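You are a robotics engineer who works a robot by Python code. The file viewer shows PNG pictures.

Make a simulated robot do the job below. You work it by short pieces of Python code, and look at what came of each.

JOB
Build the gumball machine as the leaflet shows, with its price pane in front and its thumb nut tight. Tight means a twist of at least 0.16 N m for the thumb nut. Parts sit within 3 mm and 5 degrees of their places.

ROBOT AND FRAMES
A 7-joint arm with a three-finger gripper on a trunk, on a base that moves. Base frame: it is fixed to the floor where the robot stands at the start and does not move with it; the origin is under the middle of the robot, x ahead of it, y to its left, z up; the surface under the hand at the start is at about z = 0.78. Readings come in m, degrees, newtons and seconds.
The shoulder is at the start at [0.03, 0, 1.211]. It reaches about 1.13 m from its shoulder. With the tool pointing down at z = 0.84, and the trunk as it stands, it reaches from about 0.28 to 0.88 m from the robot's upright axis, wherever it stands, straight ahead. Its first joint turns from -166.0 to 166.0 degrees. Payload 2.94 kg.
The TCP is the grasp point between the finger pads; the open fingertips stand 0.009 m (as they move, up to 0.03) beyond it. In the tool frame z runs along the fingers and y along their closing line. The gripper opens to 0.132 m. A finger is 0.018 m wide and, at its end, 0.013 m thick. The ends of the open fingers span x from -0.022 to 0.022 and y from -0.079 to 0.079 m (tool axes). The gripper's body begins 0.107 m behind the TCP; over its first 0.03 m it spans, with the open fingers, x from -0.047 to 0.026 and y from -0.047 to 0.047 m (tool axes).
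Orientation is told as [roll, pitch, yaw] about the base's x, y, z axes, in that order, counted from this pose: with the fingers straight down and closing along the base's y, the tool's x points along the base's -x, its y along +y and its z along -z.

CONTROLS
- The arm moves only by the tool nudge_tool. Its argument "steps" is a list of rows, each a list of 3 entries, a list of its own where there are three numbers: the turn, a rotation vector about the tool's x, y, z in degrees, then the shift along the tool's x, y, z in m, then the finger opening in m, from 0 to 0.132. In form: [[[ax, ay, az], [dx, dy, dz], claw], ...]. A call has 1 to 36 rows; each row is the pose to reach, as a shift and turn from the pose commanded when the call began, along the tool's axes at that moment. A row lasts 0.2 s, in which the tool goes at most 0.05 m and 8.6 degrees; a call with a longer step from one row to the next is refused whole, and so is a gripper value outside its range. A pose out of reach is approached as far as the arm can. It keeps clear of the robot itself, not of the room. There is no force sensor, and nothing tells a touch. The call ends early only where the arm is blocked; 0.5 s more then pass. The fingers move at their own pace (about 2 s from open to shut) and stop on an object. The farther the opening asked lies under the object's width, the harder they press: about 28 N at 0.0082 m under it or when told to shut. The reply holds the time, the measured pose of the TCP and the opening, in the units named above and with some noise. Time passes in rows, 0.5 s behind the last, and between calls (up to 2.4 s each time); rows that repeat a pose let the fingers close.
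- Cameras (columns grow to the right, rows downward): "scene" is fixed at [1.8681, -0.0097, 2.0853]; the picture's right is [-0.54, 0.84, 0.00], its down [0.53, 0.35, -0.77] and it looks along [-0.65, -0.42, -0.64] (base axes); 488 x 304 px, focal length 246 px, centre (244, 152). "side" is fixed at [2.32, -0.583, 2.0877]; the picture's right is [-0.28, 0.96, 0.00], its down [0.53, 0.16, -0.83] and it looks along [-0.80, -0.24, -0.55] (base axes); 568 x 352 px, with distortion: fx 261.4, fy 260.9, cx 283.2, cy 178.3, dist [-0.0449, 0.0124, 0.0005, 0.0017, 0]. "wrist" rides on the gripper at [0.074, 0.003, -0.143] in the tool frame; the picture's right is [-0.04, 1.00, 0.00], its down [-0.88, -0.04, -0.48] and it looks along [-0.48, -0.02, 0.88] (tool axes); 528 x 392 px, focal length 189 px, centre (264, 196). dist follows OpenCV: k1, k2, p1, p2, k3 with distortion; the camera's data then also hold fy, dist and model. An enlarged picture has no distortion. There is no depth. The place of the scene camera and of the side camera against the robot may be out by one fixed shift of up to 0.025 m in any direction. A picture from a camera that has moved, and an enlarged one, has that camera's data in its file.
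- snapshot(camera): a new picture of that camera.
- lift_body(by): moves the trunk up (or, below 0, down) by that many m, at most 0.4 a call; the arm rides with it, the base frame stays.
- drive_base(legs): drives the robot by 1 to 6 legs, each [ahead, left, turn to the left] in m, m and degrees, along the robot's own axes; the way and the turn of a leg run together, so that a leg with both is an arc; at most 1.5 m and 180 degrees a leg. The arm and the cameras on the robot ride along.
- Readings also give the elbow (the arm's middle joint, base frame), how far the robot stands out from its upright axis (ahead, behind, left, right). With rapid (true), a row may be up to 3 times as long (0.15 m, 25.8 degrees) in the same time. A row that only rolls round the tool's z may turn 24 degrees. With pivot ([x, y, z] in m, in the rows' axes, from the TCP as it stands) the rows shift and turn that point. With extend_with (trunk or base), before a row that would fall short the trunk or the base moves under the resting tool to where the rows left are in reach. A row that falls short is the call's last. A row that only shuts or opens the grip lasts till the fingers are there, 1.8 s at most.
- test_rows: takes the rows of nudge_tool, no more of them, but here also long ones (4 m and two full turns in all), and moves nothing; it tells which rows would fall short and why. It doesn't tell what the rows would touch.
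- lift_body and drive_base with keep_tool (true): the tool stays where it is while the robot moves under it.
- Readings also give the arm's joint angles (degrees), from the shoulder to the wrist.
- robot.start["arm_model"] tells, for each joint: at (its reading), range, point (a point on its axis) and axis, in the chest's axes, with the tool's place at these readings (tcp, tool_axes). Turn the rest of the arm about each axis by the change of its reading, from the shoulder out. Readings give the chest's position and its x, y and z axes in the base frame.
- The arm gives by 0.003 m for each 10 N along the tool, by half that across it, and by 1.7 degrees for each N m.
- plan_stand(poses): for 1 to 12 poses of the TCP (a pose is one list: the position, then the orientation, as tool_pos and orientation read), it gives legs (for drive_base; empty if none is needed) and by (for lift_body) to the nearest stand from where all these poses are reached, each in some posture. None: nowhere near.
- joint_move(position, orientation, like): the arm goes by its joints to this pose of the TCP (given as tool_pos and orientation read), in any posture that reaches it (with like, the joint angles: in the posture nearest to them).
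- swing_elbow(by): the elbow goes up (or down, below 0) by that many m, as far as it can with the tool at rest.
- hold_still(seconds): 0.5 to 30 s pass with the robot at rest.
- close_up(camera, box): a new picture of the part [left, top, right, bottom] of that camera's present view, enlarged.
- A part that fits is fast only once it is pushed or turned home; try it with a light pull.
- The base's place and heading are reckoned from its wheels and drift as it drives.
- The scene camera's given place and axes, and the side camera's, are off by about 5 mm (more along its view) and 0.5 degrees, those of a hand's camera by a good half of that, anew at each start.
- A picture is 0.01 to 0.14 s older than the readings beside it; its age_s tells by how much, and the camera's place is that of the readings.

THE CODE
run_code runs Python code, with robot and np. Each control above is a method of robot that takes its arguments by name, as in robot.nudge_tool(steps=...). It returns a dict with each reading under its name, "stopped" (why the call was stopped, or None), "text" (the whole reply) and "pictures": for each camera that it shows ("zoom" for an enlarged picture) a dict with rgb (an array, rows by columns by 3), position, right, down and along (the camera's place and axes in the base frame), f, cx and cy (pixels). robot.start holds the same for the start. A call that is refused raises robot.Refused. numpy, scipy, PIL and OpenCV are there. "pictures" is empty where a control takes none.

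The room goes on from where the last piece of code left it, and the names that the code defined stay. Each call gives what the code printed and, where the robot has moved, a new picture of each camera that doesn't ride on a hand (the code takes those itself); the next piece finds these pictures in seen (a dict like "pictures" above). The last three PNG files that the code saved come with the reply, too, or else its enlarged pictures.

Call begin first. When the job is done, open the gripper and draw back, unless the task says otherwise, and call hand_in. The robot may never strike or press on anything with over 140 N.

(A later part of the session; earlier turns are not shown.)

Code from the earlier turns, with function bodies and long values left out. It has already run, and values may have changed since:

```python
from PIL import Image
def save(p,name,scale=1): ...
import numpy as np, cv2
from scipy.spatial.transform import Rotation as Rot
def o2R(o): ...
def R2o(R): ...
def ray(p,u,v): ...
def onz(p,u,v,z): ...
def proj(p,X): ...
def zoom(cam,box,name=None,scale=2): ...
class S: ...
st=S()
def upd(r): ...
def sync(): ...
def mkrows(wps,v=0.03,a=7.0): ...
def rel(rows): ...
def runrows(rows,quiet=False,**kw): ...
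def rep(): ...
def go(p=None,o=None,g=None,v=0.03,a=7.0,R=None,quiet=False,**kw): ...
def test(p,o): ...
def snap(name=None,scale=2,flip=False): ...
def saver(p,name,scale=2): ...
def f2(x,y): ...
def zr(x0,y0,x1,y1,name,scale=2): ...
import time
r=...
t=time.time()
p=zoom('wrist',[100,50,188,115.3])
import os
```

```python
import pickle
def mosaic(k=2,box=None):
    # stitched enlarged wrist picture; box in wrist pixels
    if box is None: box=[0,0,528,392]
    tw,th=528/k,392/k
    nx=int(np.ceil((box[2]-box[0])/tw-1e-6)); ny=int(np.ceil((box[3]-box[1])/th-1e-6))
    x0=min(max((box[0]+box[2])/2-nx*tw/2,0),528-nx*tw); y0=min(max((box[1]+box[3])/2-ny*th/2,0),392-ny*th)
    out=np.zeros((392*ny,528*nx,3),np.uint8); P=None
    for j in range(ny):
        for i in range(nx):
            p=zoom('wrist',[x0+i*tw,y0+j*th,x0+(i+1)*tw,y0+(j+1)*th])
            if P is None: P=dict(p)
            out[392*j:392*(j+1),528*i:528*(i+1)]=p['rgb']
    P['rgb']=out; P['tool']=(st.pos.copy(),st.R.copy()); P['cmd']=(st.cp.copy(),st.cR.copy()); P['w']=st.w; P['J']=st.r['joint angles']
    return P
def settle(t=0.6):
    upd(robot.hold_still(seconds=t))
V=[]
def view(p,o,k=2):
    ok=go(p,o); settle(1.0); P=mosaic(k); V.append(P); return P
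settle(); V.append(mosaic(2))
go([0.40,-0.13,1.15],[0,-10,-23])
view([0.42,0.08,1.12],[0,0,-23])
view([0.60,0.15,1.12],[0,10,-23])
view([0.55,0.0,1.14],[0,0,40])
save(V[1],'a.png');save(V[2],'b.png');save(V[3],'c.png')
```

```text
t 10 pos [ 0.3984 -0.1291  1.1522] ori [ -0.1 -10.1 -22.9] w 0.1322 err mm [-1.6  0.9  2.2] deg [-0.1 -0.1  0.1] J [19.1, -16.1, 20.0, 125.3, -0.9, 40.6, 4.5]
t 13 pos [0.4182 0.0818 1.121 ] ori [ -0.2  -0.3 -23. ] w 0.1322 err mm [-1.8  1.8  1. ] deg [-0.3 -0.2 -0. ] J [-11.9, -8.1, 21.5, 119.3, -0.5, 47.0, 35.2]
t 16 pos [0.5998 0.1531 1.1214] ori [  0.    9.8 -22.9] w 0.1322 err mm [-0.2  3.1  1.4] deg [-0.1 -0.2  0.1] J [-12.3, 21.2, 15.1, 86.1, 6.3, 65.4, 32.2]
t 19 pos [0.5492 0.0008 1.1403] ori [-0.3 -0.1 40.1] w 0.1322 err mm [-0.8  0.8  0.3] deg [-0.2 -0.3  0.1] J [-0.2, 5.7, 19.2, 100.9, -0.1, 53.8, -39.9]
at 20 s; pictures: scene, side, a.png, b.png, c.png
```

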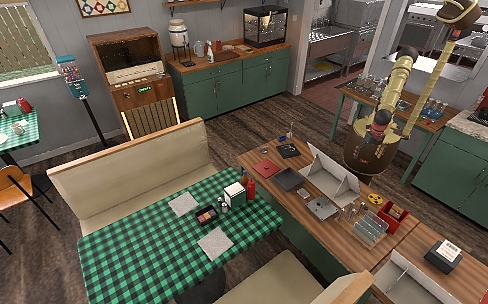

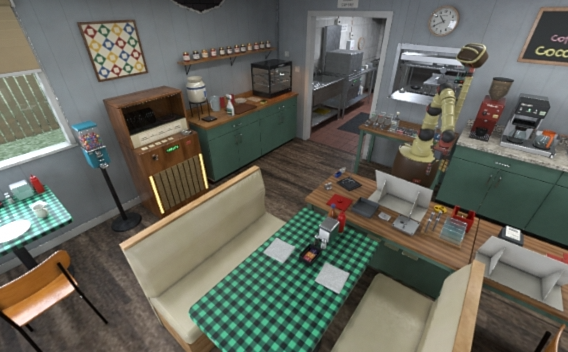

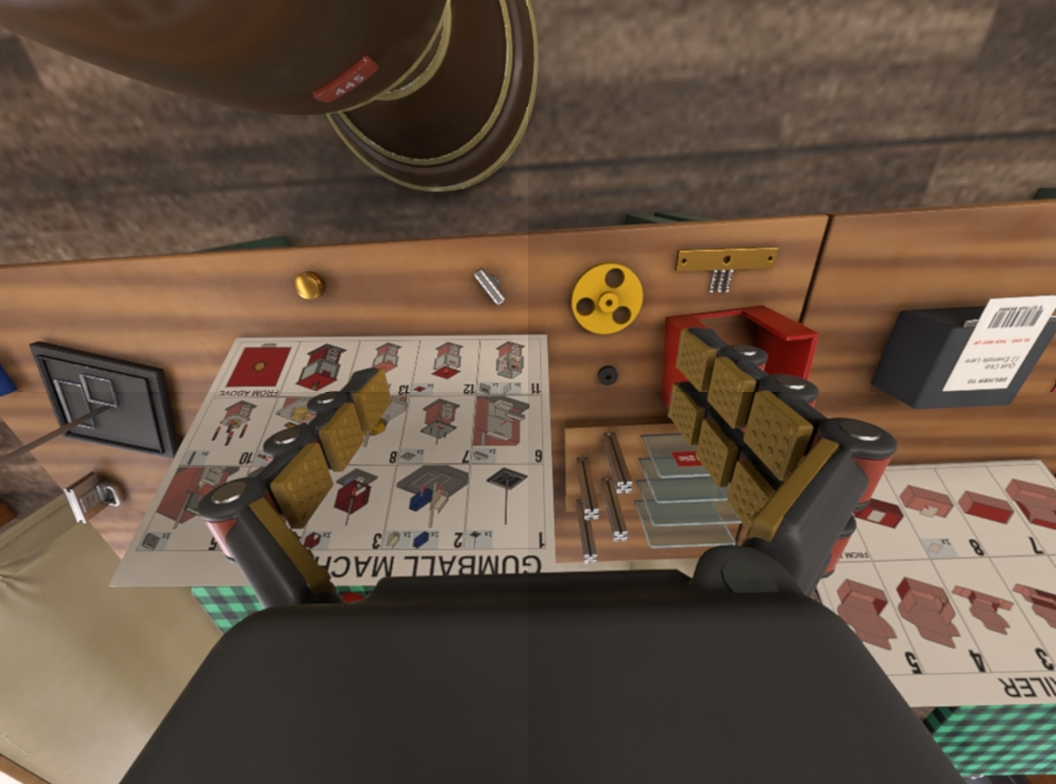

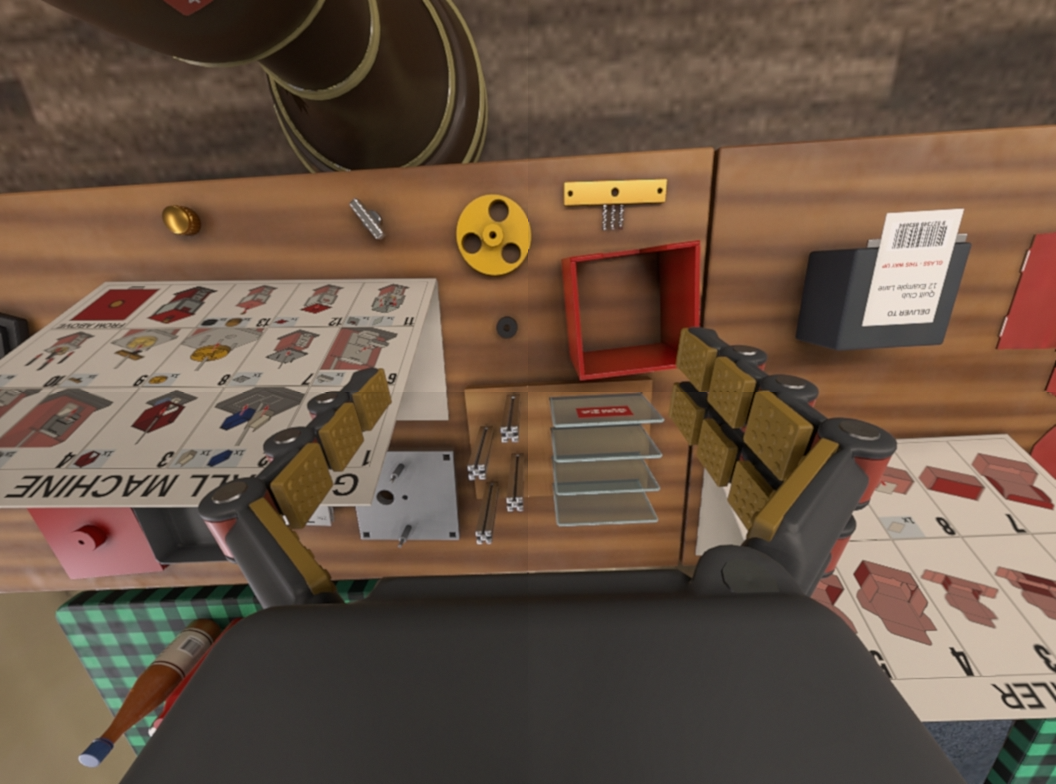

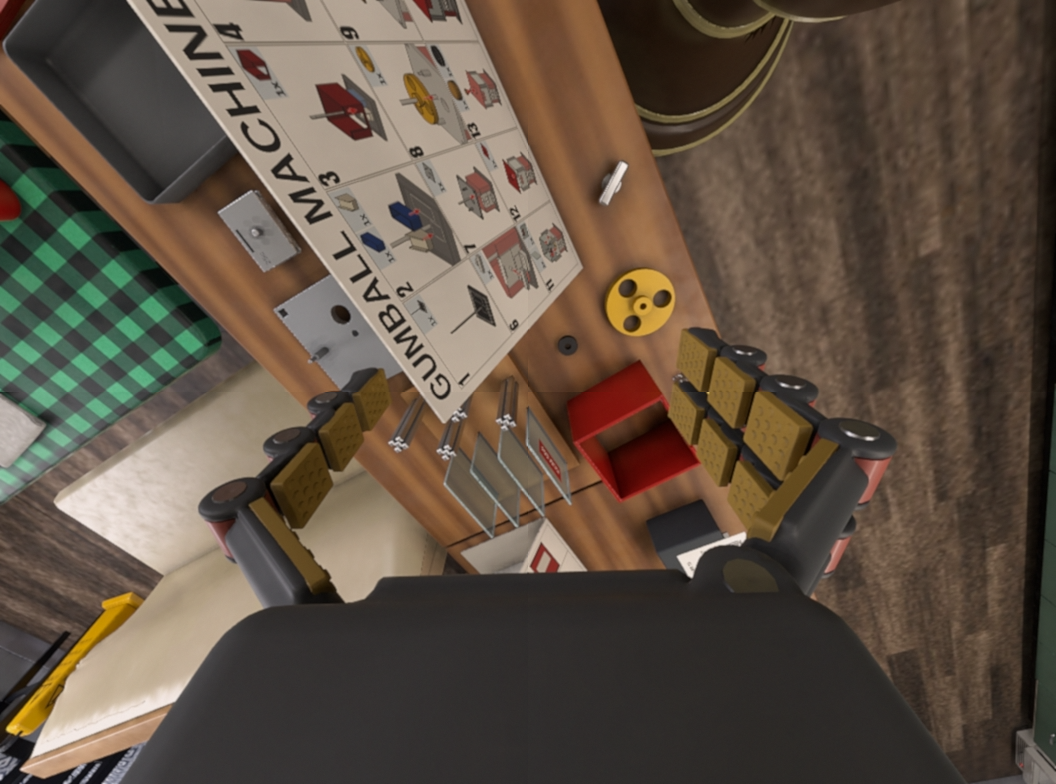

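```python
view([0.45,-0.10,1.13],[0,0,90])
view([0.42,-0.15,1.13],[0,0,0])
view([0.45,-0.20,1.13],[0,0,-80])
view([0.42,-0.20,1.13],[0,0,-140])
view([0.40,-0.25,1.13],[15,-10,-50])
view([0.42,-0.45,1.14],[0,10,-23])
view([0.52,-0.52,1.14],[0,10,-70])
save(V[7],'a.png');save(V[9],'b.png');save(V[10],'c.png')
pickle.dump(V,open('V.pkl','wb'))
```

```text
t 23 pos [ 0.4479 -0.0993  1.1306] ori [-0.2 -0.1 89.8] w 0.1322 err mm [-2.1  0.7  0.6] deg [ 0.1 -0.2 -0.2] J [13.6, -4.9, 22.1, 113.8, 0.2, 48.8, -103.4]
t 27 pos [ 0.4184 -0.1495  1.1315] ori [ 0.1 -0.2 -0.5] w 0.1322 err mm [-1.6  0.5  1.5] deg [ 0.1 -0.2 -0.5] J [21.5, -6.9, 22.7, 115.3, 0.4, 48.6, -21.3]
t 31 pos [ 0.449  -0.1999  1.1316] ori [ -0.1   0.1 -79.9] w 0.1322 err mm [-1.   0.1  1.6] deg [0.1 0.1 0.1] J [25.7, -1.2, 22.3, 108.5, 0.2, 50.3, 54.2]
t 34 pos [ 0.4172 -0.1986  1.132 ] ori [   0.1    0.3 -140. ] w 0.1322 err mm [-2.8  1.4  2. ] deg [ 0.1 -0.3 -0. ] J [27.5, -4.9, 23.1, 112.2, 0.5, 49.3, 112.1]
t 38 pos [ 0.3998 -0.2489  1.132 ] ori [ 15.3 -10.3 -50. ] w 0.1322 err mm [-0.2  1.1  2. ] deg [-0.  -0.4  0.1] J [42.5, -13.5, 29.8, 116.1, 23.1, 37.6, -11.1]
t 42 pos [ 0.4201 -0.4496  1.141 ] ori [ -0.1  10.  -23.1] w 0.1322 err mm [0.1 0.4 1. ] deg [-0.1  0.  -0.1] J [47.4, 19.9, 19.2, 80.0, -4.3, 69.7, -22.4]
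t 46 pos [ 0.52   -0.5189  1.1426] ori [ -0.1  10.  -70. ] w 0.1322 err mm [0.  1.1 2.6] deg [-0.   0.1  0. ] J [48.2, 39.9, 11.0, 56.7, 3.7, 81.6, 20.9]
at 47 s; pictures: scene, side, a.png, b.png, c.png
```

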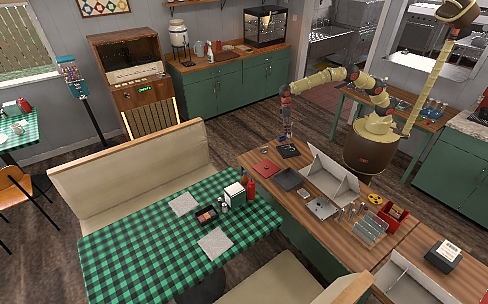

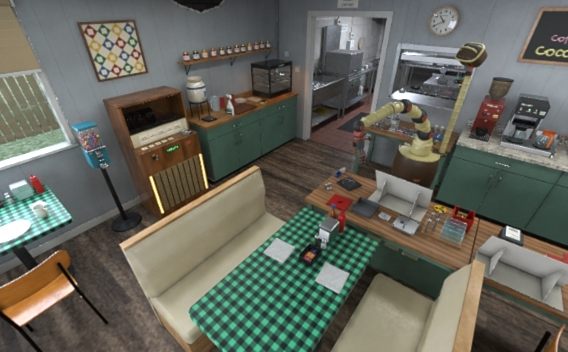

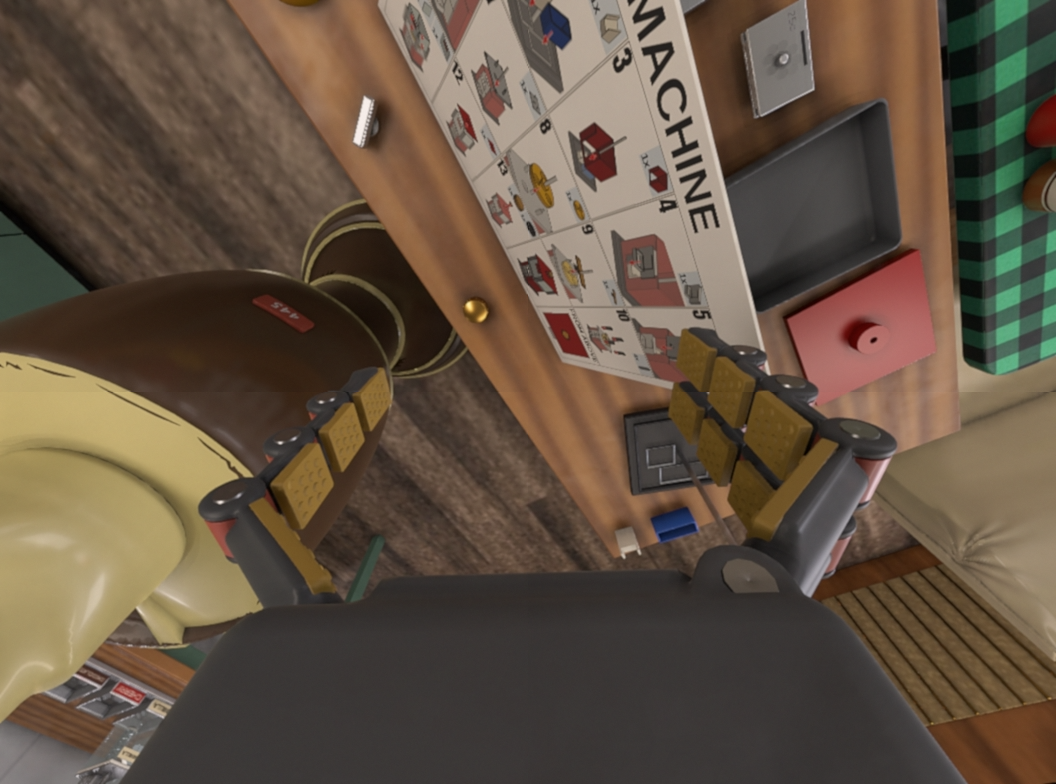

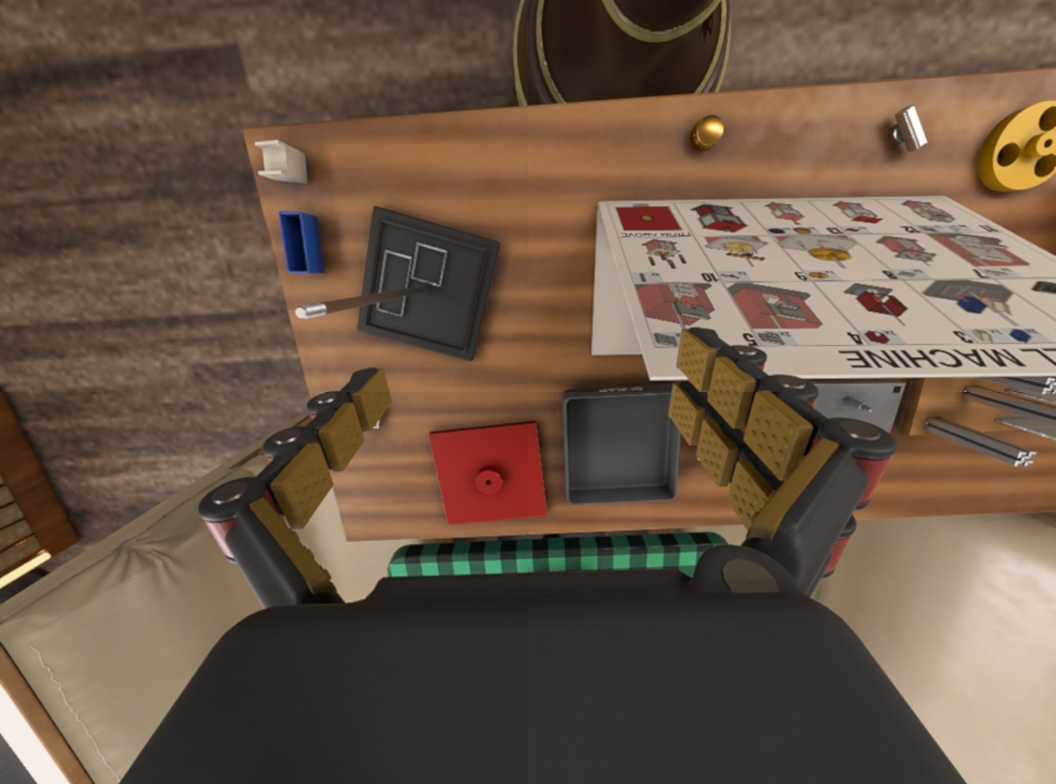

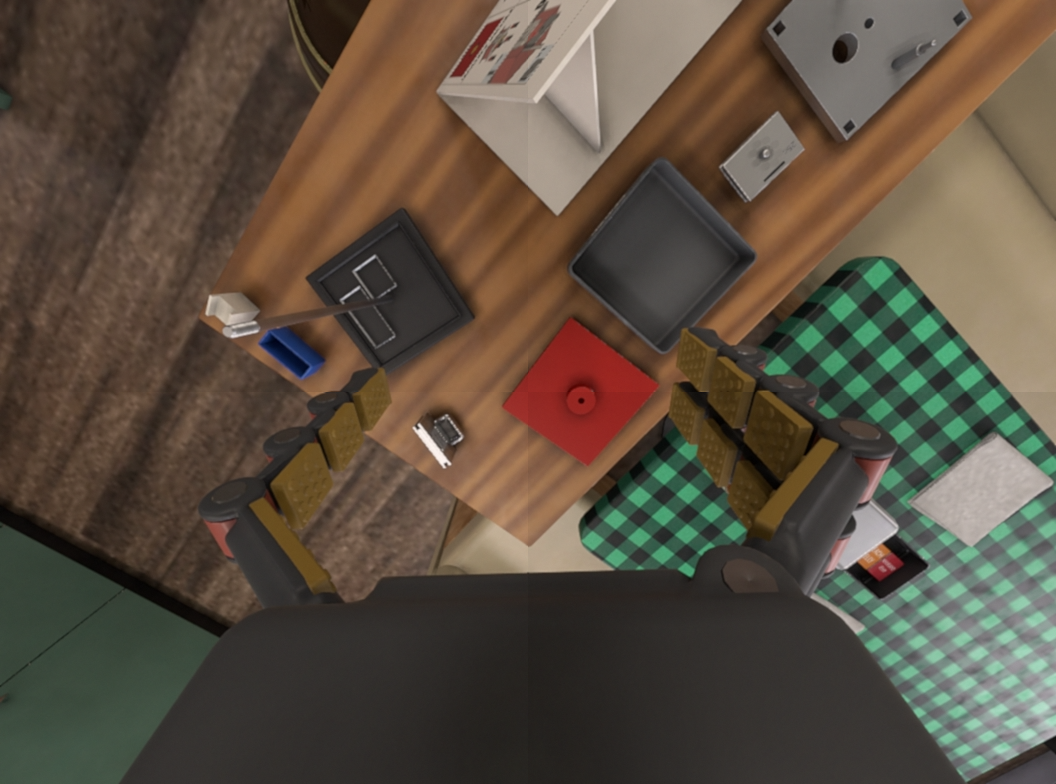

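```python
from scipy.optimize import least_squares
from scipy.sparse import lil_matrix
def camRT(P):
    R=np.stack([P['right'],P['down'],P['along']],1); U,_,Vt=np.linalg.svd(R); return U@Vt,np.array(P['position'],float)
Rs=[];ts=[]
for P in V:
    Rc,tc=camRT(P); p,R=P['tool']; Rs.append(R.T@Rc); ts.append(R.T@(tc-p))
Rct=Rot.from_matrix(Rs).mean().as_matrix(); tct=np.mean(ts,0)
print(Rct,tct,np.std(ts,0)*1000,(Rot.from_matrix(Rs)*Rot.from_matrix(Rct).inv()).as_rotvec(degrees=True).std(0))
mask=np.full((784,1056),255,np.uint8); mask[555:]=0
cv2.fillPoly(mask,[np.array([[400,355],[400,420],[320,540],[345,600],[250,610],[185,500],[300,385]]),np.array([[660,315],[780,335],[910,430],[830,610],[690,580],[660,420]])],0)
sift=cv2.SIFT_create(4000,contrastThreshold=0.02,enable_precise_upscale=True)
F=[]
for P in V:
    k,d=sift.detectAndCompute(cv2.cvtColor(P['rgb'],cv2.COLOR_RGB2GRAY),mask); F.append((np.array([x.pt for x in k])+0.5,d))
def rays(P,uv):
    Rc,tc=camRT(P); d=np.c_[(uv[:,0]-P['cx'])/P['f'],(uv[:,1]-P['cy'])/P['f'],np.ones(len(uv))]; d/=np.linalg.norm(d,axis=1)[:,None]; return tc,d@Rc.T
def tri2(o1,d1,o2,d2):
    n=np.cross(d1,d2); nn=(n*n).sum(1); b=o2-o1
    s=(np.cross(b,d2)*n).sum(1)/nn; t=(np.cross(b,d1)*n).sum(1)/nn
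    A=o1+d1*s[:,None];B=o2+d2*t[:,None]; return (A+B)/2,np.linalg.norm(A-B,axis=1),s,t
M=[];bf=cv2.BFMatcher()
for i in range(len(V)):
    for j in range(i+1,len(V)):
        m=[a for a,b in bf.knnMatch(F[i][1],F[j][1],k=2) if a.distance<0.7*b.distance]
        if len(m)<5: continue
        a=F[i][0][[x.queryIdx for x in m]];b=F[j][0][[x.trainIdx for x in m]]
        X,e,s,t=tri2(*rays(V[i],a),*rays(V[j],b)); ok=(e<0.012)&(s>0.1)&(t>0.1)&(X[:,2]>0.7)&(X[:,2]<1.05)&(np.hypot(X[:,0],X[:,1])>0.3)&(s<1.0)
        if ok.sum()>=4: M.append((i,j,a[ok],b[ok],X[ok]))
print([(m[0],m[1],len(m[2])) for m in M])
def corr(P,x):
    Rc,tc=camRT(P); Q=dict(P); R=Rc@Rot.from_rotvec(x[:3]).as_matrix(); Q['right'],Q['down'],Q['along']=R.T; Q['position']=tc+Rc@x[3:6]
    if len(x)>6: Q['f']=P['f']*(1+x[6])
    return Q
def res(x):
    W=[corr(P,x) for P in V]; out=[]
    for i,j,a,b,_ in M:
        o1,d1=rays(W[i],a);o2,d2=rays(W[j],b); X,e,s,t=tri2(o1,d1,o2,d2); n=np.cross(d1,d2); sg=np.sign(n@(o2-o1)); out.append(sg*e/np.hypot(s,t)*378)
    return np.concatenate(out)
for n in (6,7):
    s=least_squares(res,np.zeros(n),loss='cauchy',f_scale=0.3,x_scale=1e-3); print(np.degrees(s.x[:3]),s.x[3:]*1000,np.median(abs(res(np.zeros(n)))),np.median(abs(s.fun)))
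    if n==6: xc=s.x
```

```text
[[-0.0441 -0.8788 -0.4752]
 [ 0.999  -0.0389 -0.0206]
 [-0.0004 -0.4757  0.8796]] [ 0.0732  0.0032 -0.1433] [1.0147 1.0158 0.5127] [0.0876 0.0677 0.0622]
[(0, 1, 200), (0, 2, 10), (0, 3, 35), (0, 4, 101), (0, 5, 287), (0, 6, 94), (0, 7, 55), (0, 8, 449), (1, 2, 111), (1, 3, 46), (1, 4, 22), (1, 5, 124), (1, 6, 49), (1, 7, 11), (1, 8, 111), (2, 3, 31), (2, 4, 17), (2, 5, 8), (2, 6, 17), (2, 7, 9), (2, 8, 4), (2, 9, 6), (3, 4, 119), (3, 5, 51), (3, 6, 231), (3, 7, 52), (3, 8, 96), (3, 9, 4), (3, 10, 9), (4, 5, 222), (4, 6, 225), (4, 7, 254), (4, 8, 177), (4, 9, 14), (5, 6, 217), (5, 7, 142), (5, 8, 581), (5, 9, 17), (5, 10, 6), (6, 7, 336), (6, 8, 250), (6, 9, 10), (7, 8, 110), (7, 9, 13), (7, 10, 8), (8, 9, 20), (8, 10, 10), (9, 10, 44)]
[ 0.3629 -0.1999  0.3391] [ -0.9721   1.4973 -10.7082] 2.293961163676957 0.35670832329083596
[ 0.3642 -0.2009  0.3396] [ -0.9678   1.5168 -10.835    0.3518] 2.293961163676957 0.357028710916528
at 47 s; pictures: none, as the robot has not moved
```

```python
def withpose(P,src):
    Q=dict(P)
    if src=='cam': return Q
    p,R=P[src]; Rc=R@Rct; Q['right'],Q['down'],Q['along']=Rc.T; Q['position']=p+R@tct; return Q
def resW(W):
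    out=[]
    for i,j,a,b,_ in M:
        o1,d1=rays(W[i],a);o2,d2=rays(W[j],b); X,e,s,t=tri2(o1,d1,o2,d2); n=np.cross(d1,d2); sg=np.sign(n@(o2-o1)); out.append(sg*e/np.hypot(s,t)*378*min(1,np.sqrt(60/len(a))))
    return np.concatenate(out)
for src in ('cam','tool','cmd'):
    U=[withpose(P,src) for P in V]
    s=least_squares(lambda x:resW([corr(P,x) for P in U]),xc,loss='cauchy',f_scale=0.3,x_scale=1e-3); print(src,np.degrees(s.x[:3]),s.x[3:]*1000,np.median(abs(s.fun)))
N=len(V)
def full(x,U,sr=np.radians(0.1),stt=0.001):
    d=x[6:].reshape(N,6)
    r=resW([corr(corr(P,x[:6]),d[i]) for i,P in enumerate(U)])/0.25
    r=np.sign(r)*np.sqrt(np.log1p(r*r))
    return np.r_[r,(d[:,:3]/sr).ravel(),(d[:,3:]/stt).ravel()]
for src in ('cam','tool'):
    U=[withpose(P,src) for P in V]
    s=least_squares(full,np.r_[xc,np.zeros(6*N)],args=(U,),x_scale=1e-3,max_nfev=25)
    d=s.x[6:].reshape(N,6); print(src,np.degrees(s.x[:3]),s.x[3:6]*1000,np.median(abs(s.fun))); print(np.c_[np.degrees(d[:,:3]),d[:,3:]*1000].round(2))
    C=np.linalg.inv(s.jac.T@s.jac); print(np.sqrt(np.diag(C))[:6]*1000)
```

```text
cam [ 0.3646 -0.1948  0.3389] [ -1.0251   1.5412 -10.592 ] 0.1828910015377965
tool [ 0.3324 -0.0139 -0.0633] [-1.291  -0.9307 -7.9886] 0.2476958895957639
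cmd [ 0.1245 -0.0508 -0.1208] [-1.3056 -4.0258 -5.1928] 0.1890587602689287
cam [ 0.3711 -0.0561  0.0264] [-1.2737  0.3869 -8.9093] 0.2744155314667089
[[-0.04 -0.11 -0.04 -1.19 -0.54  0.09]
 [-0.    0.02  0.07 -0.75 -0.63 -0.03]
 [ 0.03  0.01 -0.03  0.55 -0.06  1.21]
 [ 0.01  0.07 -0.01  0.36 -0.04  0.21]
 [ 0.01 -0.01 -0.02  0.08  0.77 -0.17]
 [-0.07  0.09  0.01 -0.09  0.67 -0.48]
 [-0.03  0.04  0.    0.57  0.   -0.65]
 [ 0.05 -0.08 -0.01  0.5   0.01  0.23]
 [ 0.   -0.   -0.02  0.15 -0.09  0.99]
 [ 0.    0.02  0.09  0.17  0.06 -0.56]
 [ 0.03 -0.04 -0.04 -0.34 -0.14 -0.82]]
[0.6952 0.9704 1.4165 0.3967 0.993  1.7585]
tool [ 0.3912  0.0209 -0.1069] [-1.5319 -0.7078 -7.3672] 0.274267024390349
[[-0.04 -0.11  0.02  0.64  0.99 -0.15]
 [-0.01  0.05 -0.02 -0.06 -0.08  0.03]
 [-0.02  0.04 -0.03 -0.2  -0.08  0.7 ]
 [ 0.01 -0.07 -0.06  1.55  0.11 -0.  ]
 [-0.03  0.01  0.09 -0.47 -0.12 -0.28]
 [ 0.04  0.06  0.01 -0.89  0.37  0.21]
 [ 0.03  0.03  0.06 -0.21 -0.54 -0.62]
 [-0.02  0.04  0.    0.9  -0.57  0.23]
 [ 0.06  0.04 -0.03 -0.85 -0.07 -0.22]
 [-0.08 -0.   -0.02  0.12  0.02  0.01]
 [ 0.06 -0.11 -0.02 -0.51 -0.02  0.1 ]]
[0.6956 0.9737 1.419  0.3968 0.9938 1.7571]
at 47 s; pictures: none, as the robot has not moved
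```

```python
xc=np.r_[np.radians([0.37,-0.05,0.0]),-0.0013,0.0002,-0.0085]
def fix(P):
    Rc,tc=camRT(P); p,R=P['tool']
    Rm=Rot.from_matrix([Rc,R@Rct]).mean().as_matrix(); t=(tc+p+R@tct)/2
    Q=dict(P); Q['right'],Q['down'],Q['along']=Rm.T; Q['position']=t
    return corr(Q,xc)
def tri(obs):
    A=np.zeros((3,3));b=np.zeros(3)
    for P,uv in obs:
        o,d=ray(P,*uv); Mx=np.eye(3)-np.outer(d,d); A+=Mx; b+=Mx@o
    X=np.linalg.solve(A,b); return X,[round(float(np.linalg.norm(proj(P,X)-uv)),1) for P,uv in obs]
W=[fix(P) for P in V]
print('rod tip',tri([(W[9],(298,312)),(W[10],(226,332))]))
print('rod foot',tri([(W[9],(428,286)),(W[10],(390,300))]))
print('leaf top right',tri([(W[9],(649,378)),(W[10],(535,101)),(W[1],(111,585))]))
print('leaf top left',tri([(W[3],(444,421)),(W[2],(357,506))]))
print('leaf bot',tri([(W[9],(600,201)),(W[10],(438,93)),(W[1],(236,337))]),tri([(W[3],(582,267)),(W[2],(438,279)),(W[1],(547,335))]))
print('table corner',tri([(W[9],(244,129)),(W[10],(200,318))]),tri([(W[9],(346,540)),(W[10],(529,544))]))
```

```text
rod tip (array([ 0.3374, -0.5637,  1.0748]), [1.3, 1.2])
rod foot (array([ 0.3346, -0.5654,  0.7799]), [1.9, 1.8])
leaf top right (array([ 0.478 , -0.3843,  1.0443]), [1.5, 2.3, 0.5])
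leaf top left (array([ 0.6469, -0.0053,  1.0543]), [0.0, 0.0])
leaf bot (array([ 0.3406, -0.3201,  0.7853]), [1.5, 2.9, 1.8]) (array([0.5173, 0.061 , 0.7825]), [0.7, 0.8, 0.8])
table corner (array([ 0.0779, -0.6755,  0.7686]), [0.0, 0.0]) (array([ 0.6346, -0.898 ,  0.7738]), [1.2, 1.1])
at 47 s; pictures: none, as the robot has not moved
```

```python
def Rt(yaw,pitch=0,roll=0): return o2R([roll,pitch,yaw])
go([0.50,-0.40,1.17],[0,0,-25])
for p,o in [([0.46,-0.27,1.16],[40,-10,-25]),([0.50,0.0,1.16],[-40,-10,-25]),([0.46,-0.14,1.14],[0,-40,-25]),([0.50,-0.15,1.15],[0,15,-25]),([0.46,-0.14,1.13],[0,30,65]),([0.46,-0.14,1.13],[0,30,-115])]:
    print(test(p,o))
    view(p,o)
pickle.dump(V,open('V.pkl','wb'))
ims=[cv2.resize(P['rgb'],(396,294),interpolation=cv2.INTER_AREA) for P in V[-6:]]
Image.fromarray(np.vstack([np.hstack(ims[:3]),np.hstack(ims[3:])])).save('a.png')
```

```text
t 49 pos [ 0.5    -0.3986  1.1741] ori [ -0.1  -0.2 -25.1] w 0.1322 err mm [0.  1.4 4.1] deg [-0.2 -0.1 -0.1] J [40.4, 15.3, 19.6, 81.4, 0.0, 63.3, -15.3]
every row is in reach
t 51 pos [ 0.4574 -0.2685  1.1618] ori [ 40.2 -10.  -24.8] w 0.1322 err mm [-2.6  1.5  1.8] deg [ 0.2 -0.1  0.2] J [52.0, 5.0, 28.0, 97.4, 42.8, 69.1, -53.8]
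every row is in reach
t 55 pos [0.499  0.005  1.1612] ori [-40.1 -10.5 -24.9] w 0.1322 err mm [-1.   5.   1.2] deg [-0.3 -0.4  0.1] J [-19.0, 7.9, 25.2, 97.0, -35.0, 77.0, 64.5]
every row is in reach
t 58 pos [ 0.457  -0.1393  1.1414] ori [  0.1 -40.  -25. ] w 0.1322 err mm [-3.   0.7  1.4] deg [ 0.1 -0.   0.1] J [14.0, -31.6, 42.2, 126.4, -64.1, 7.8, 72.4]
every row is in reach
t 63 pos [ 0.5002 -0.1496  1.1505] ori [ -0.1  14.9 -24.9] w 0.1322 err mm [0.2 0.4 0.5] deg [-0.1 -0.   0.1] J [18.7, 22.7, -4.1, 107.3, 1.7, 68.7, 5.5]
every row is in reach
t 68 pos [ 0.4572 -0.1398  1.1309] ori [-0.2 29.9 64.9] w 0.1322 err mm [-2.8  0.2  0.9] deg [ 0.  -0.2 -0. ] J [2.2, 15.2, 1.6, 119.2, -32.0, 60.4, -47.0]
every row is in reach
t 75 pos [ 0.4576 -0.1379  1.1328] ori [   0.    30.  -114.7] w 0.1322 err mm [-2.4  2.1  2.8] deg [-0.   0.   0.3] J [35.2, 9.6, 6.2, 121.3, 37.1, 55.0, 54.6]
at 76 s; pictures: scene, side, a.png
```

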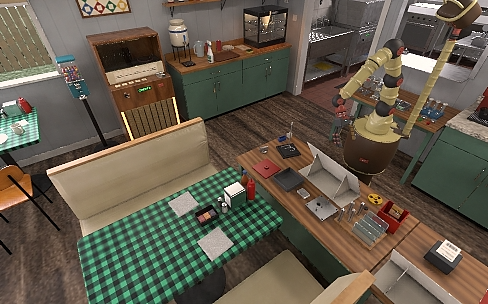

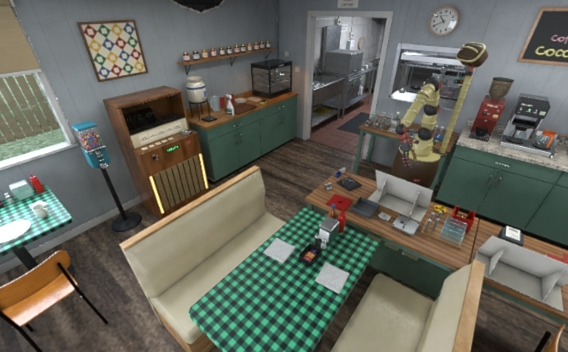

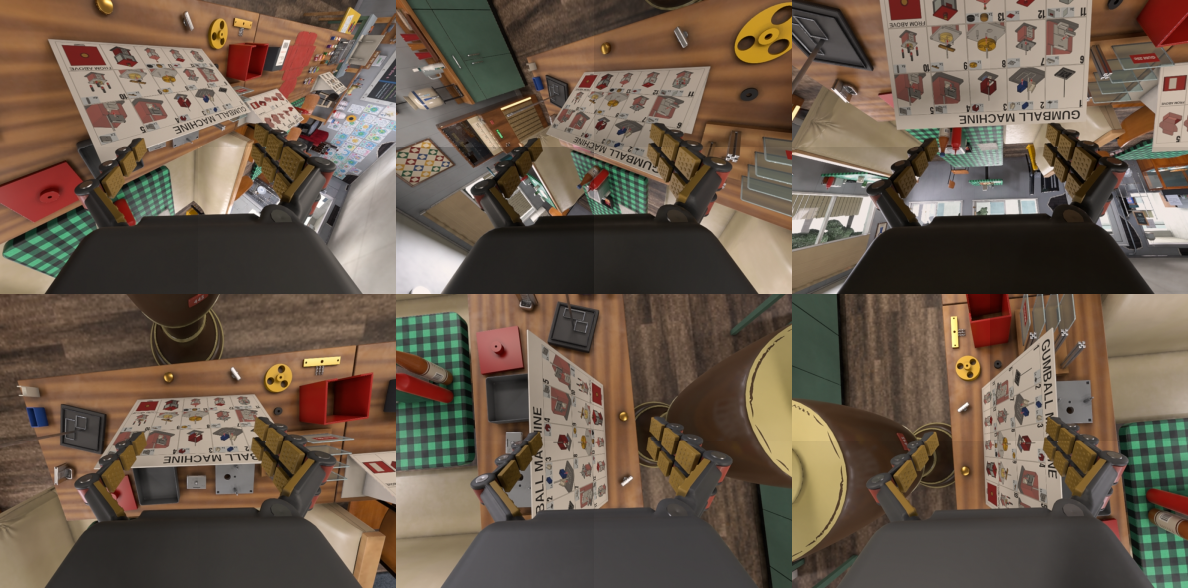

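```python
W=[fix(P) for P in V]
c0=np.array([0.5173,0.061,0.7825]); c1=np.array([0.3406,-0.3201,0.7853]); c2=np.array([0.478,-0.3843,1.0443]); c3=np.array([0.6469,-0.0053,1.0543])
# refine plane from sift pts
Xs=[]
for i,j,a,b,_ in M:
    X,e,s_,t_=tri2(*rays(W[i],a),*rays(W[j],b)); Xs.append(X[e<0.002])
Xs=np.vstack(Xs); n=np.cross(c1-c0,c3-c0); n/=np.linalg.norm(n); o=(c0+c1+c2+c3)/4
for th in (0.01,0.005,0.003,0.002):
    k=(abs((Xs-o)@n)<th)&(np.linalg.norm(Xs-o,axis=1)<0.25); o=Xs[k].mean(0); n=np.linalg.svd(Xs[k]-o,full_matrices=False)[2][2]
ex=(c1-c0)-n*((c1-c0)@n); ex/=np.linalg.norm(ex); ey=np.cross(n,ex); 
if ey[2]>0: ey=-ey
O=c3-n*((c3-o)@n); print(n,ex,ey,O)
sc=1500.
gx,gy=np.meshgrid(np.arange(630)+.5,np.arange(465)+.5); G=O+gx[...,None]/sc*ex+gy[...,None]/sc*ey
def warp(P):
    uv=(proj(P,G)-0.5).astype(np.float32); g=cv2.cvtColor(P['rgb'],cv2.COLOR_RGB2GRAY)
    im=cv2.remap(g,uv[...,0],uv[...,1],cv2.INTER_CUBIC).astype(np.float32); m=cv2.remap(mask,uv[...,0],uv[...,1],cv2.INTER_NEAREST)
    im=cv2.GaussianBlur(im,(0,0),1.2); im=im/(cv2.GaussianBlur(im,(0,0),12)+1); return np.clip(im*150,0,255).astype(np.uint8),cv2.erode(m,np.ones((25,25)))
ref,rm=warp(W[13]); pts=cv2.goodFeaturesToTrack(ref,400,0.05,10,mask=rm)[:,0]
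pts=pts[(pts[:,0]>15)&(pts[:,0]<615)&(pts[:,1]>15)&(pts[:,1]<450)]
K=np.array([[378.4,0,528],[0,378.4,392],[0,0,1]])
for it in range(2):
  OB={}
  for i,P in enumerate(W):
    im,m=warp(P)
    q,s_,e=cv2.calcOpticalFlowPyrLK(ref,im,pts,None,winSize=(25,25),maxLevel=2)
    ok=(s_[:,0]>0)&(e[:,0]<12)&(m[pts[:,1].astype(int),pts[:,0].astype(int)]>0)
    if ok.sum()<30: continue
    uv=proj(P,O+(q[:,:1]+.5)/sc*ex+(q[:,1:]+.5)/sc*ey)
    H,inl=cv2.findHomography(pts[ok],uv[ok],cv2.RANSAC,0.5); idx=np.where(ok)[0][inl[:,0]>0]
    OB[i]=(idx,uv[idx])
print({i:len(v[0]) for i,v in OB.items()})
ids=list(OB); n_=len(ids)
P2=(pts+.5)/sc
def f1(x):
    # free cameras, plane pts up to homography of ref
    h=x[:4]; q=P2.copy(); q=np.c_[q[:,0]+h[0]*q[:,1],q[:,1]*(1+h[1])]/(1+q@h[2:4])[:,None]
    X=O+q[:,:1]*ex+q[:,1:]*ey
    return np.concatenate([(proj(corr(W[i],x[4+6*k:10+6*k]),X[OB[i][0]])-OB[i][1]).ravel() for k,i in enumerate(ids)])
s=least_squares(f1,np.zeros(4+6*n_),x_scale=1e-3,loss='soft_l1',f_scale=0.2); print(np.median(abs(s.fun)),s.x[:4])
T={i:camRT(corr(W[i],s.x[4+6*k:10+6*k])) for k,i in enumerate(ids)}
HE={}
for src in ('cam','tool','cmd'):
    def f2_(x):
        Rw=Rot.from_rotvec(x[6:9]).as_matrix(); out=[]
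        for i in ids:
            Rc,tc=camRT(corr(withpose(V[i],src),x[:6])); R,t=T[i]; R=Rw@R; t=o+Rw@(t-o)*(1+x[12])+x[9:12]
            out.append(np.r_[Rot.from_matrix(Rc@R.T).as_rotvec(degrees=True)/0.1,(tc-t)*1000])
        return np.concatenate(out)
    s2=least_squares(f2_,np.zeros(13),x_scale=1e-3); r=s2.fun.reshape(-1,6); HE[src]=(s2.x,r)
    print(src,np.degrees(s2.x[:3]),s2.x[3:6]*1000,'scale',s2.x[12],'rms',r.std(0)*[.1,.1,.1,1,1,1]); 
print(np.sqrt(np.diag(np.linalg.inv(s2.jac.T@s2.jac)))[3:6]*1000)
print(np.c_[ids,HE['cam'][1][:,3:],HE['tool'][1][:,3:],HE['cmd'][1][:,3:]].round(1))
```

```text
[ 0.7848 -0.3658 -0.5002] [-0.4194 -0.9078  0.0058] [-0.4562  0.2052 -0.8659] [ 0.6522 -0.0078  1.0509]
{0: 208, 1: 121, 2: 171, 3: 150, 4: 171, 5: 231, 6: 234, 7: 154, 8: 239, 9: 193, 11: 238, 12: 217, 13: 286, 14: 176, 15: 191, 16: 159}
0.05761860517523587 [-0.0009  0.002  -0.0099 -0.0046]
cam [ 0.366  -0.0036 -0.0588] [-1.108  -0.4033 -8.2057] scale -0.0027691961208987756 rms [0.0516 0.0493 0.0433 0.6096 0.679  0.5504]
tool [ 0.3736  0.0017 -0.0614] [-1.3611 -0.6779 -7.6888] scale -0.0030253700604367622 rms [0.0732 0.0632 0.0758 0.574  0.5237 0.4825]
cmd [ 0.369  -0.1416  0.0416] [-0.9018 -0.3092 -7.521 ] scale -0.007116097584300524 rms [0.1174 0.1006 0.1533 0.7693 0.8625 0.8711]
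[0.3123 0.4162 0.7573]
[[ 0.   1.3  1.4  0.6 -0.7 -0.4 -0.7 -0.7  1.4 -1.2]
 [ 1.   0.8  0.9  0.1 -0.2 -0.1  0.1 -1.4 -0.2  0.9]
 [ 2.  -0.1 -0.1  0.9  0.5  0.6  0.7 -0.6 -0.   1.6]
 [ 3.  -0.  -0.4  0.   0.7 -1.4  0.1 -0.8 -0.4  0.9]
 [ 4.  -0.2 -0.8 -0.5 -0.5  0.1  0.   0.1  1.   1. ]
 [ 5.  -0.5  0.3 -0.8 -0.   0.6  0.2  0.1  1.1 -0. ]
 [ 6.  -0.5  0.1 -0.6  0.6 -0.7 -0.1  0.2  0.3 -0.7]
 [ 7.   0.2  0.5  0.1 -0.5  0.2  0.6  1.  -0.1 -0.5]
 [ 8.  -0.5  0.9  0.7  1.1  0.4  0.2 -0.3 -0.8 -0. ]
 [ 9.  -0.7  0.1 -0.5  0.7 -0.1  0.2 -0.3 -0.7  0.7]
 [11.   0.9 -1.3 -0.1 -0.3  0.7 -0.7  1.5 -0.8 -1.4]
 [12.   0.9 -0.6  0.1 -0.1 -0.1  0.5  0.8 -1.9  0.3]
 [13.  -0.8 -0.6  0.6 -0.4 -0.3 -0.8  1.   0.3 -0.8]
 [14.  -0.2 -0.3  0.3  0.3 -0.  -0.2 -0.9  0.5  0.7]
 [15.  -0.1 -0.1 -1.1 -0.8  0.1 -0.7  0.   1.  -0.3]
 [16.  -0.5  0.   0.4 -0.6  0.5  0.6  0.1 -0.7 -1. ]]
at 76 s; pictures: none, as the robot has not moved
```

```python
xc=np.r_[np.radians([0.369,-0.002,-0.06]),-0.00123,-0.00054,-0.00795]
RcT=Rct@Rot.from_rotvec(xc[:3]).as_matrix(); tcT=tct+Rct@xc[3:6]; print(RcT,tcT)
def fix(P):
    Rc,tc=camRT(P); p,R=P['tool']
    Rm=Rot.from_matrix([Rc,R@Rct]).mean(weights=[2,1]).as_matrix(); t=(tc+p+R@tct)/2
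    Q=dict(P); Q['right'],Q['down'],Q['along']=Rm.T; Q['position']=t
    Q=corr(Q,xc); Rc,tc=camRT(Q); Q['TR']=Rc@RcT.T; Q['Tp']=tc-Q['TR']@tcT
    return Q
def intool(P):
    Q=dict(P); Q['right'],Q['down'],Q['along']=RcT.T; Q['position']=tcT.copy(); return Q
W=[fix(P) for P in V]
go([0.42,-0.2,1.17],[0,0,-60]); go([0.33,-0.36,1.17],[0,0,-25])
def grip(g,quiet=True):
    ok=runrows([(st.cp.copy(),st.cR.copy(),g)]*2,quiet=True); 
    for i in range(4):
        w0=st.w; settle(0.5)
        if abs(st.w-w0)<0.0002: break
    if not quiet: rep()
    return st.w
FG={}
for g in (0.132,0.09,0.06,0.03,0.012,0.0):
    print(g,grip(g)); FG[g]=mosaic(3,[176,100,352,300]) if g<0.07 else mosaic(3,[100,100,428,300])
    print(FG[g]['rgb'].shape,FG[g]['cx'],FG[g]['cy'])
Image.fromarray(np.hstack([FG[g]['rgb'] for g in (0.06,0.03)])).save('a.png')
Image.fromarray(np.hstack([FG[g]['rgb'] for g in (0.012,0.0)])).save('b.png')
save(FG[0.09],'c.png')
```

```text
[[-0.0432 -0.8819 -0.4695]
 [ 0.9991 -0.038  -0.0204]
 [ 0.0002 -0.47    0.8827]] [ 0.0775  0.0022 -0.1501]
t 79 pos [ 0.4177 -0.1993  1.1719] ori [ -0.1  -0.2 -60. ] w 0.1322 err mm [-2.3  0.7  1.9] deg [-0.2 -0.  -0. ] J [27.2, 2.6, 3.9, 120.6, -0.2, 52.7, 32.8]
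t 81 pos [ 0.3287 -0.3599  1.1736] ori [  0.1  -0.1 -24.9] w 0.1322 err mm [-1.3  0.1  3.6] deg [ 0.  -0.1  0.1] J [50.6, 6.0, 4.5, 115.4, 0.3, 53.8, -25.9]
0.132 0.1322
(784, 1056, 3) 527.9 380.0
0.09 0.0905
(784, 1056, 3) 527.9 380.0
0.06 0.0606
(784, 528, 3) 264.0 380.0
0.03 0.0306
(784, 528, 3) 264.0 380.0
0.012 0.0122
(784, 528, 3) 264.0 380.0
0.0 0.0002
(784, 528, 3) 264.0 380.0
at 91 s; pictures: scene, side, a.png, b.png, c.png
```

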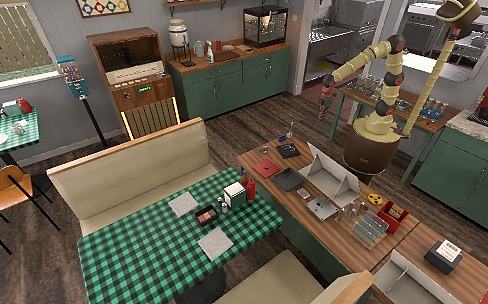

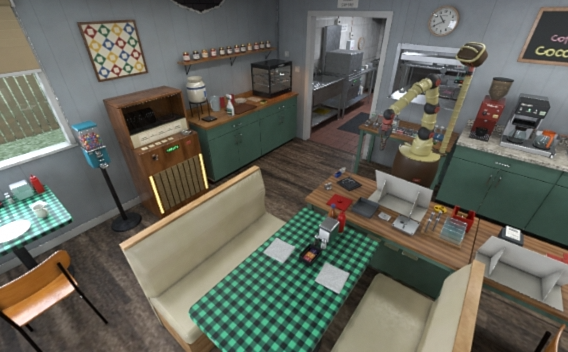

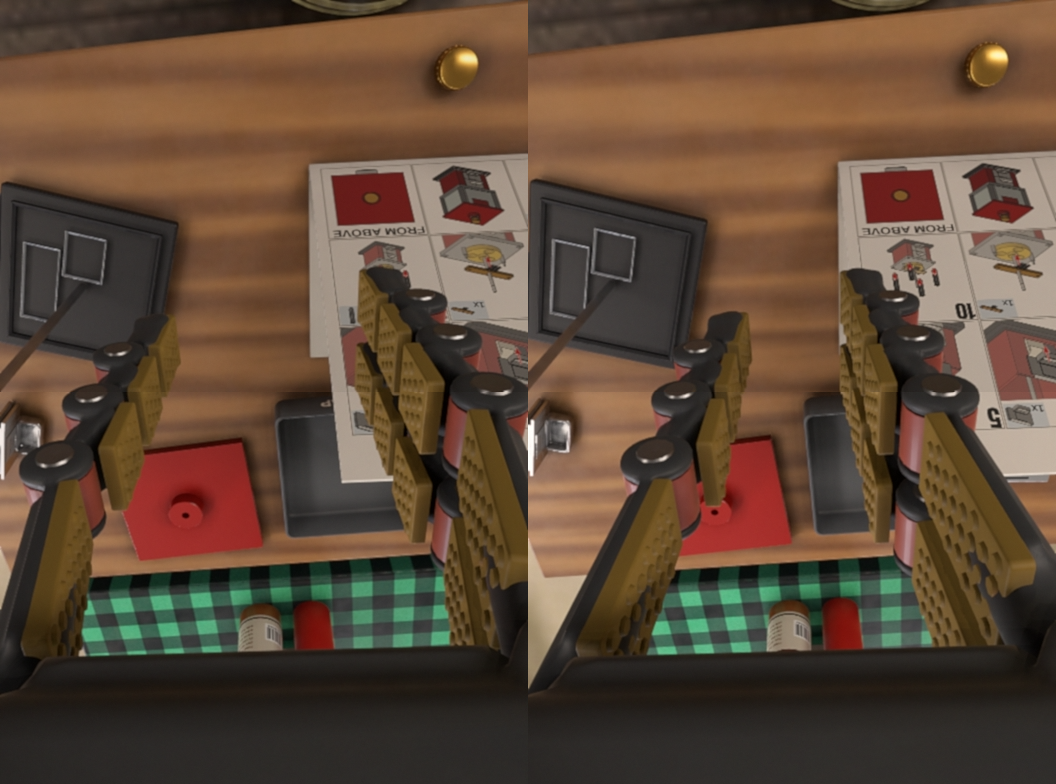

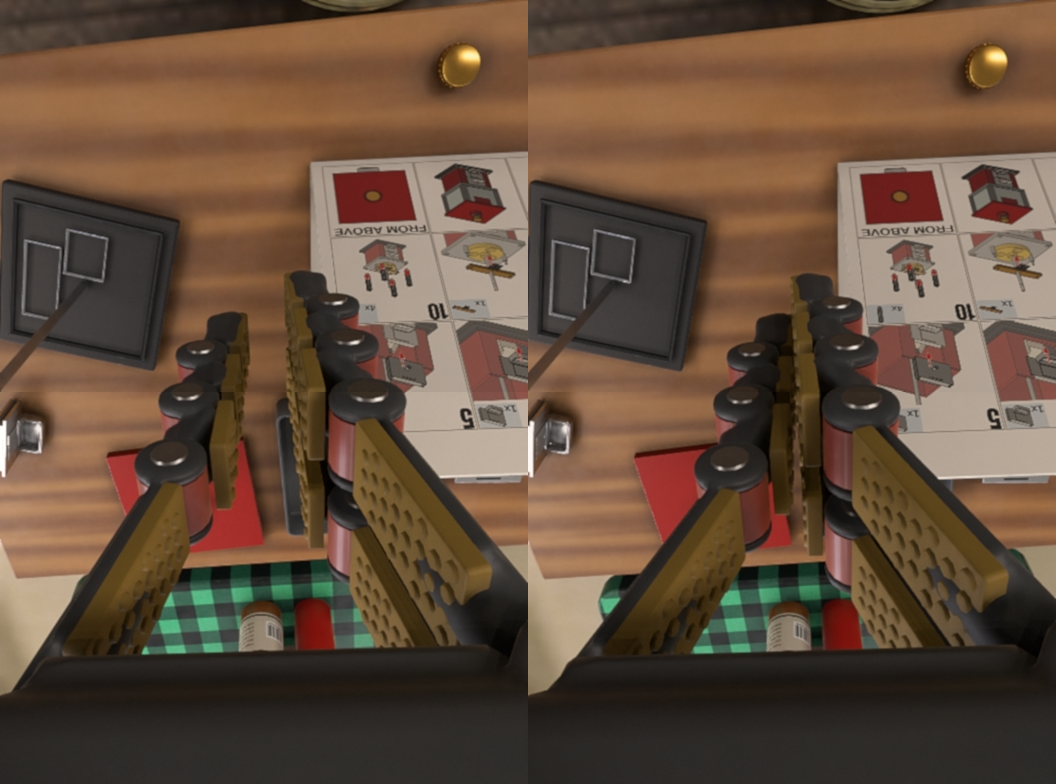

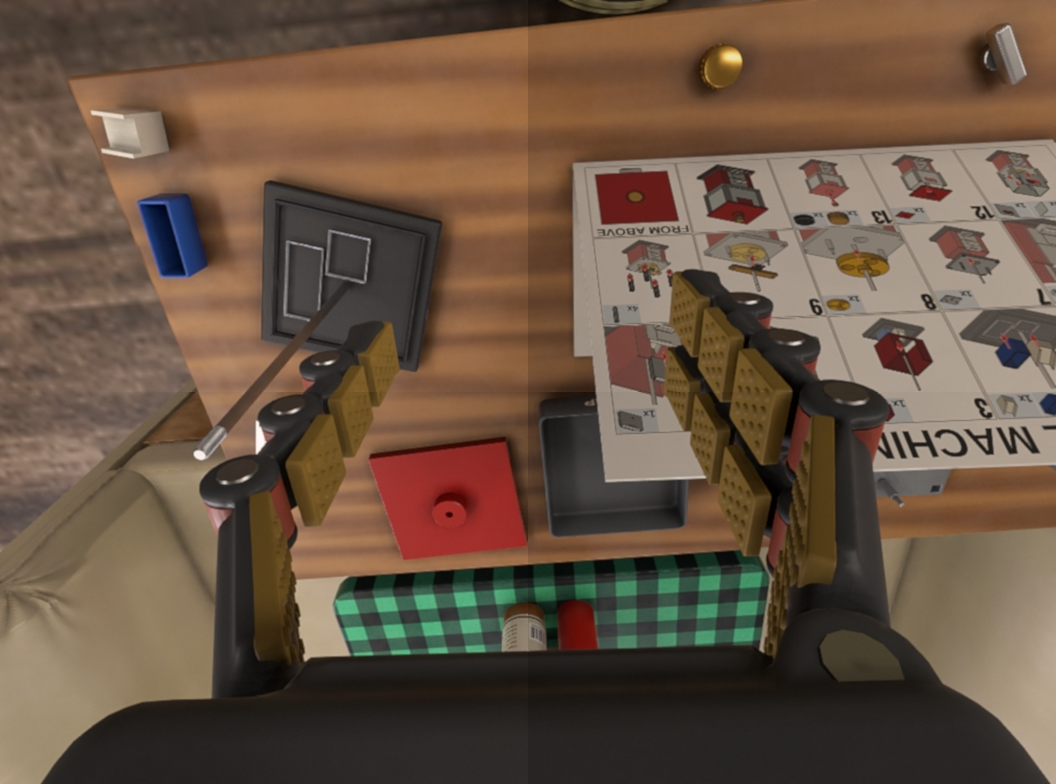

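```python
def onp(P,uv,ax,val):
    o,d=ray(P,*uv); return o+d*(val-o[ax])/d[ax]
for g,s1,s2,d1 in [(0.09,(391,323),(398,362),(671,275)),(0.06,(176,316),(180,355),(360,270)),(0.03,(220,313),(224,352),(313,271)),(0.012,(247,315),(249,352),(284,273))]:
    P=intool(FG[g]); print(g,onp(P,s1,0,0.009),onp(P,s2,0,-0.009),onp(P,d1,0,0.022),'by y',onp(P,s1,1,-g/2),onp(P,d1,1,g/2))
P=intool(FG[0.09])
for uv in [(358,358),(373,405),(364,365),(328,398),(347,456),(327,413),(287,455),(306,526),(240,470),(250,495),(258,650)]: print(uv,onp(P,uv,0,0.009),onp(P,uv,0,-0.009),onp(P,uv,1,-0.045))
P=intool(V[9]); print(onp(P,(385,371),0,0.009),onp(P,(680,331),0,0.022),onp(P,(680,331),1,0.066))
print([ (FG[g]['position']*1000).round(1) for g in FG]); print([ (FG[g]['tool'][0]*1000).round(1) for g in FG])
```

```text
0.09 [ 0.009  -0.0454  0.0218] [-0.009  -0.0475  0.0297] [0.022  0.0439 0.0195] by y [ 0.0096 -0.045   0.0203] [0.0205 0.045  0.024 ]
0.06 [ 0.009  -0.03    0.0263] [-0.009  -0.0318  0.0341] [0.022  0.0305 0.0265] by y [ 0.0091 -0.03    0.026 ] [0.0229 0.03   0.0236]
0.03 [ 0.009  -0.0155  0.0274] [-0.009  -0.016   0.0351] [0.022  0.0155 0.0276] by y [ 0.0108 -0.015   0.0226] [0.0243 0.015  0.0203]
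0.012 [ 0.009  -0.0064  0.0246] [-0.009  -0.007   0.0343] [0.022  0.0062 0.0267] by y [ 0.0121 -0.006   0.0167] [0.0246 0.006  0.0184]
(358, 358) [ 0.009  -0.0494 -0.004 ] [-0.009  -0.0629  0.0344] [ 0.0148 -0.045  -0.0164]
(373, 405) [ 0.009  -0.0385 -0.0312] [-0.009  -0.0491  0.    ] [-0.002  -0.045  -0.0121]
(364, 365) [ 0.009  -0.0464 -0.0088] [-0.009  -0.0592  0.0284] [ 0.011  -0.045  -0.0129]
(328, 398) [ 0.009  -0.0508 -0.0269] [-0.009  -0.0648  0.0055] [ 0.0165 -0.045  -0.0404]
(347, 456) [ 0.009  -0.0389 -0.0522] [-0.009  -0.0496 -0.0265] [-0.0013 -0.045  -0.0376]
(327, 413) [ 0.009  -0.0488 -0.0342] [-0.009  -0.0622 -0.0038] [ 0.0141 -0.045  -0.0428]
(287, 455) [ 0.009  -0.052  -0.0511] [-0.009  -0.0663 -0.0251] [ 0.0179 -0.045  -0.0639]
(306, 526) [ 0.009  -0.0402 -0.0733] [-0.009  -0.0514 -0.0531] [ 0.0013 -0.045  -0.0646]
(240, 470) [ 0.009  -0.06   -0.0559] [-0.009  -0.0763 -0.0311] [ 0.0255 -0.045  -0.0785]
(250, 495) [ 0.009  -0.0543 -0.0641] [-0.009  -0.0691 -0.0415] [ 0.0203 -0.045  -0.0782]
(258, 650) [ 0.009  -0.0383 -0.0981] [-0.009  -0.0489 -0.0844] [-0.0023 -0.045  -0.0895]
[ 0.009  -0.0649  0.0039] [0.022  0.0645 0.0042] [0.0206 0.066  0.008 ]
[array([ 263.7, -325.6, 1317.6]), array([ 264.4, -327. , 1316. ]), array([ 263.9, -327.2, 1316.5]), array([ 264. , -326.2, 1317.5]), array([ 264.2, -326.6, 1316.7]), array([ 264.5, -326.2, 1317.1])]
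[array([ 328.5, -360. , 1173.7]), array([ 330.3, -359.5, 1173.5]), array([ 329.6, -361.2, 1172.8]), array([ 329.2, -359.5, 1174.9]), array([ 329.1, -359.9, 1174.6]), array([ 329.2, -359.5, 1174.9])]
at 91 s; pictures: none, as the robot has not moved
```

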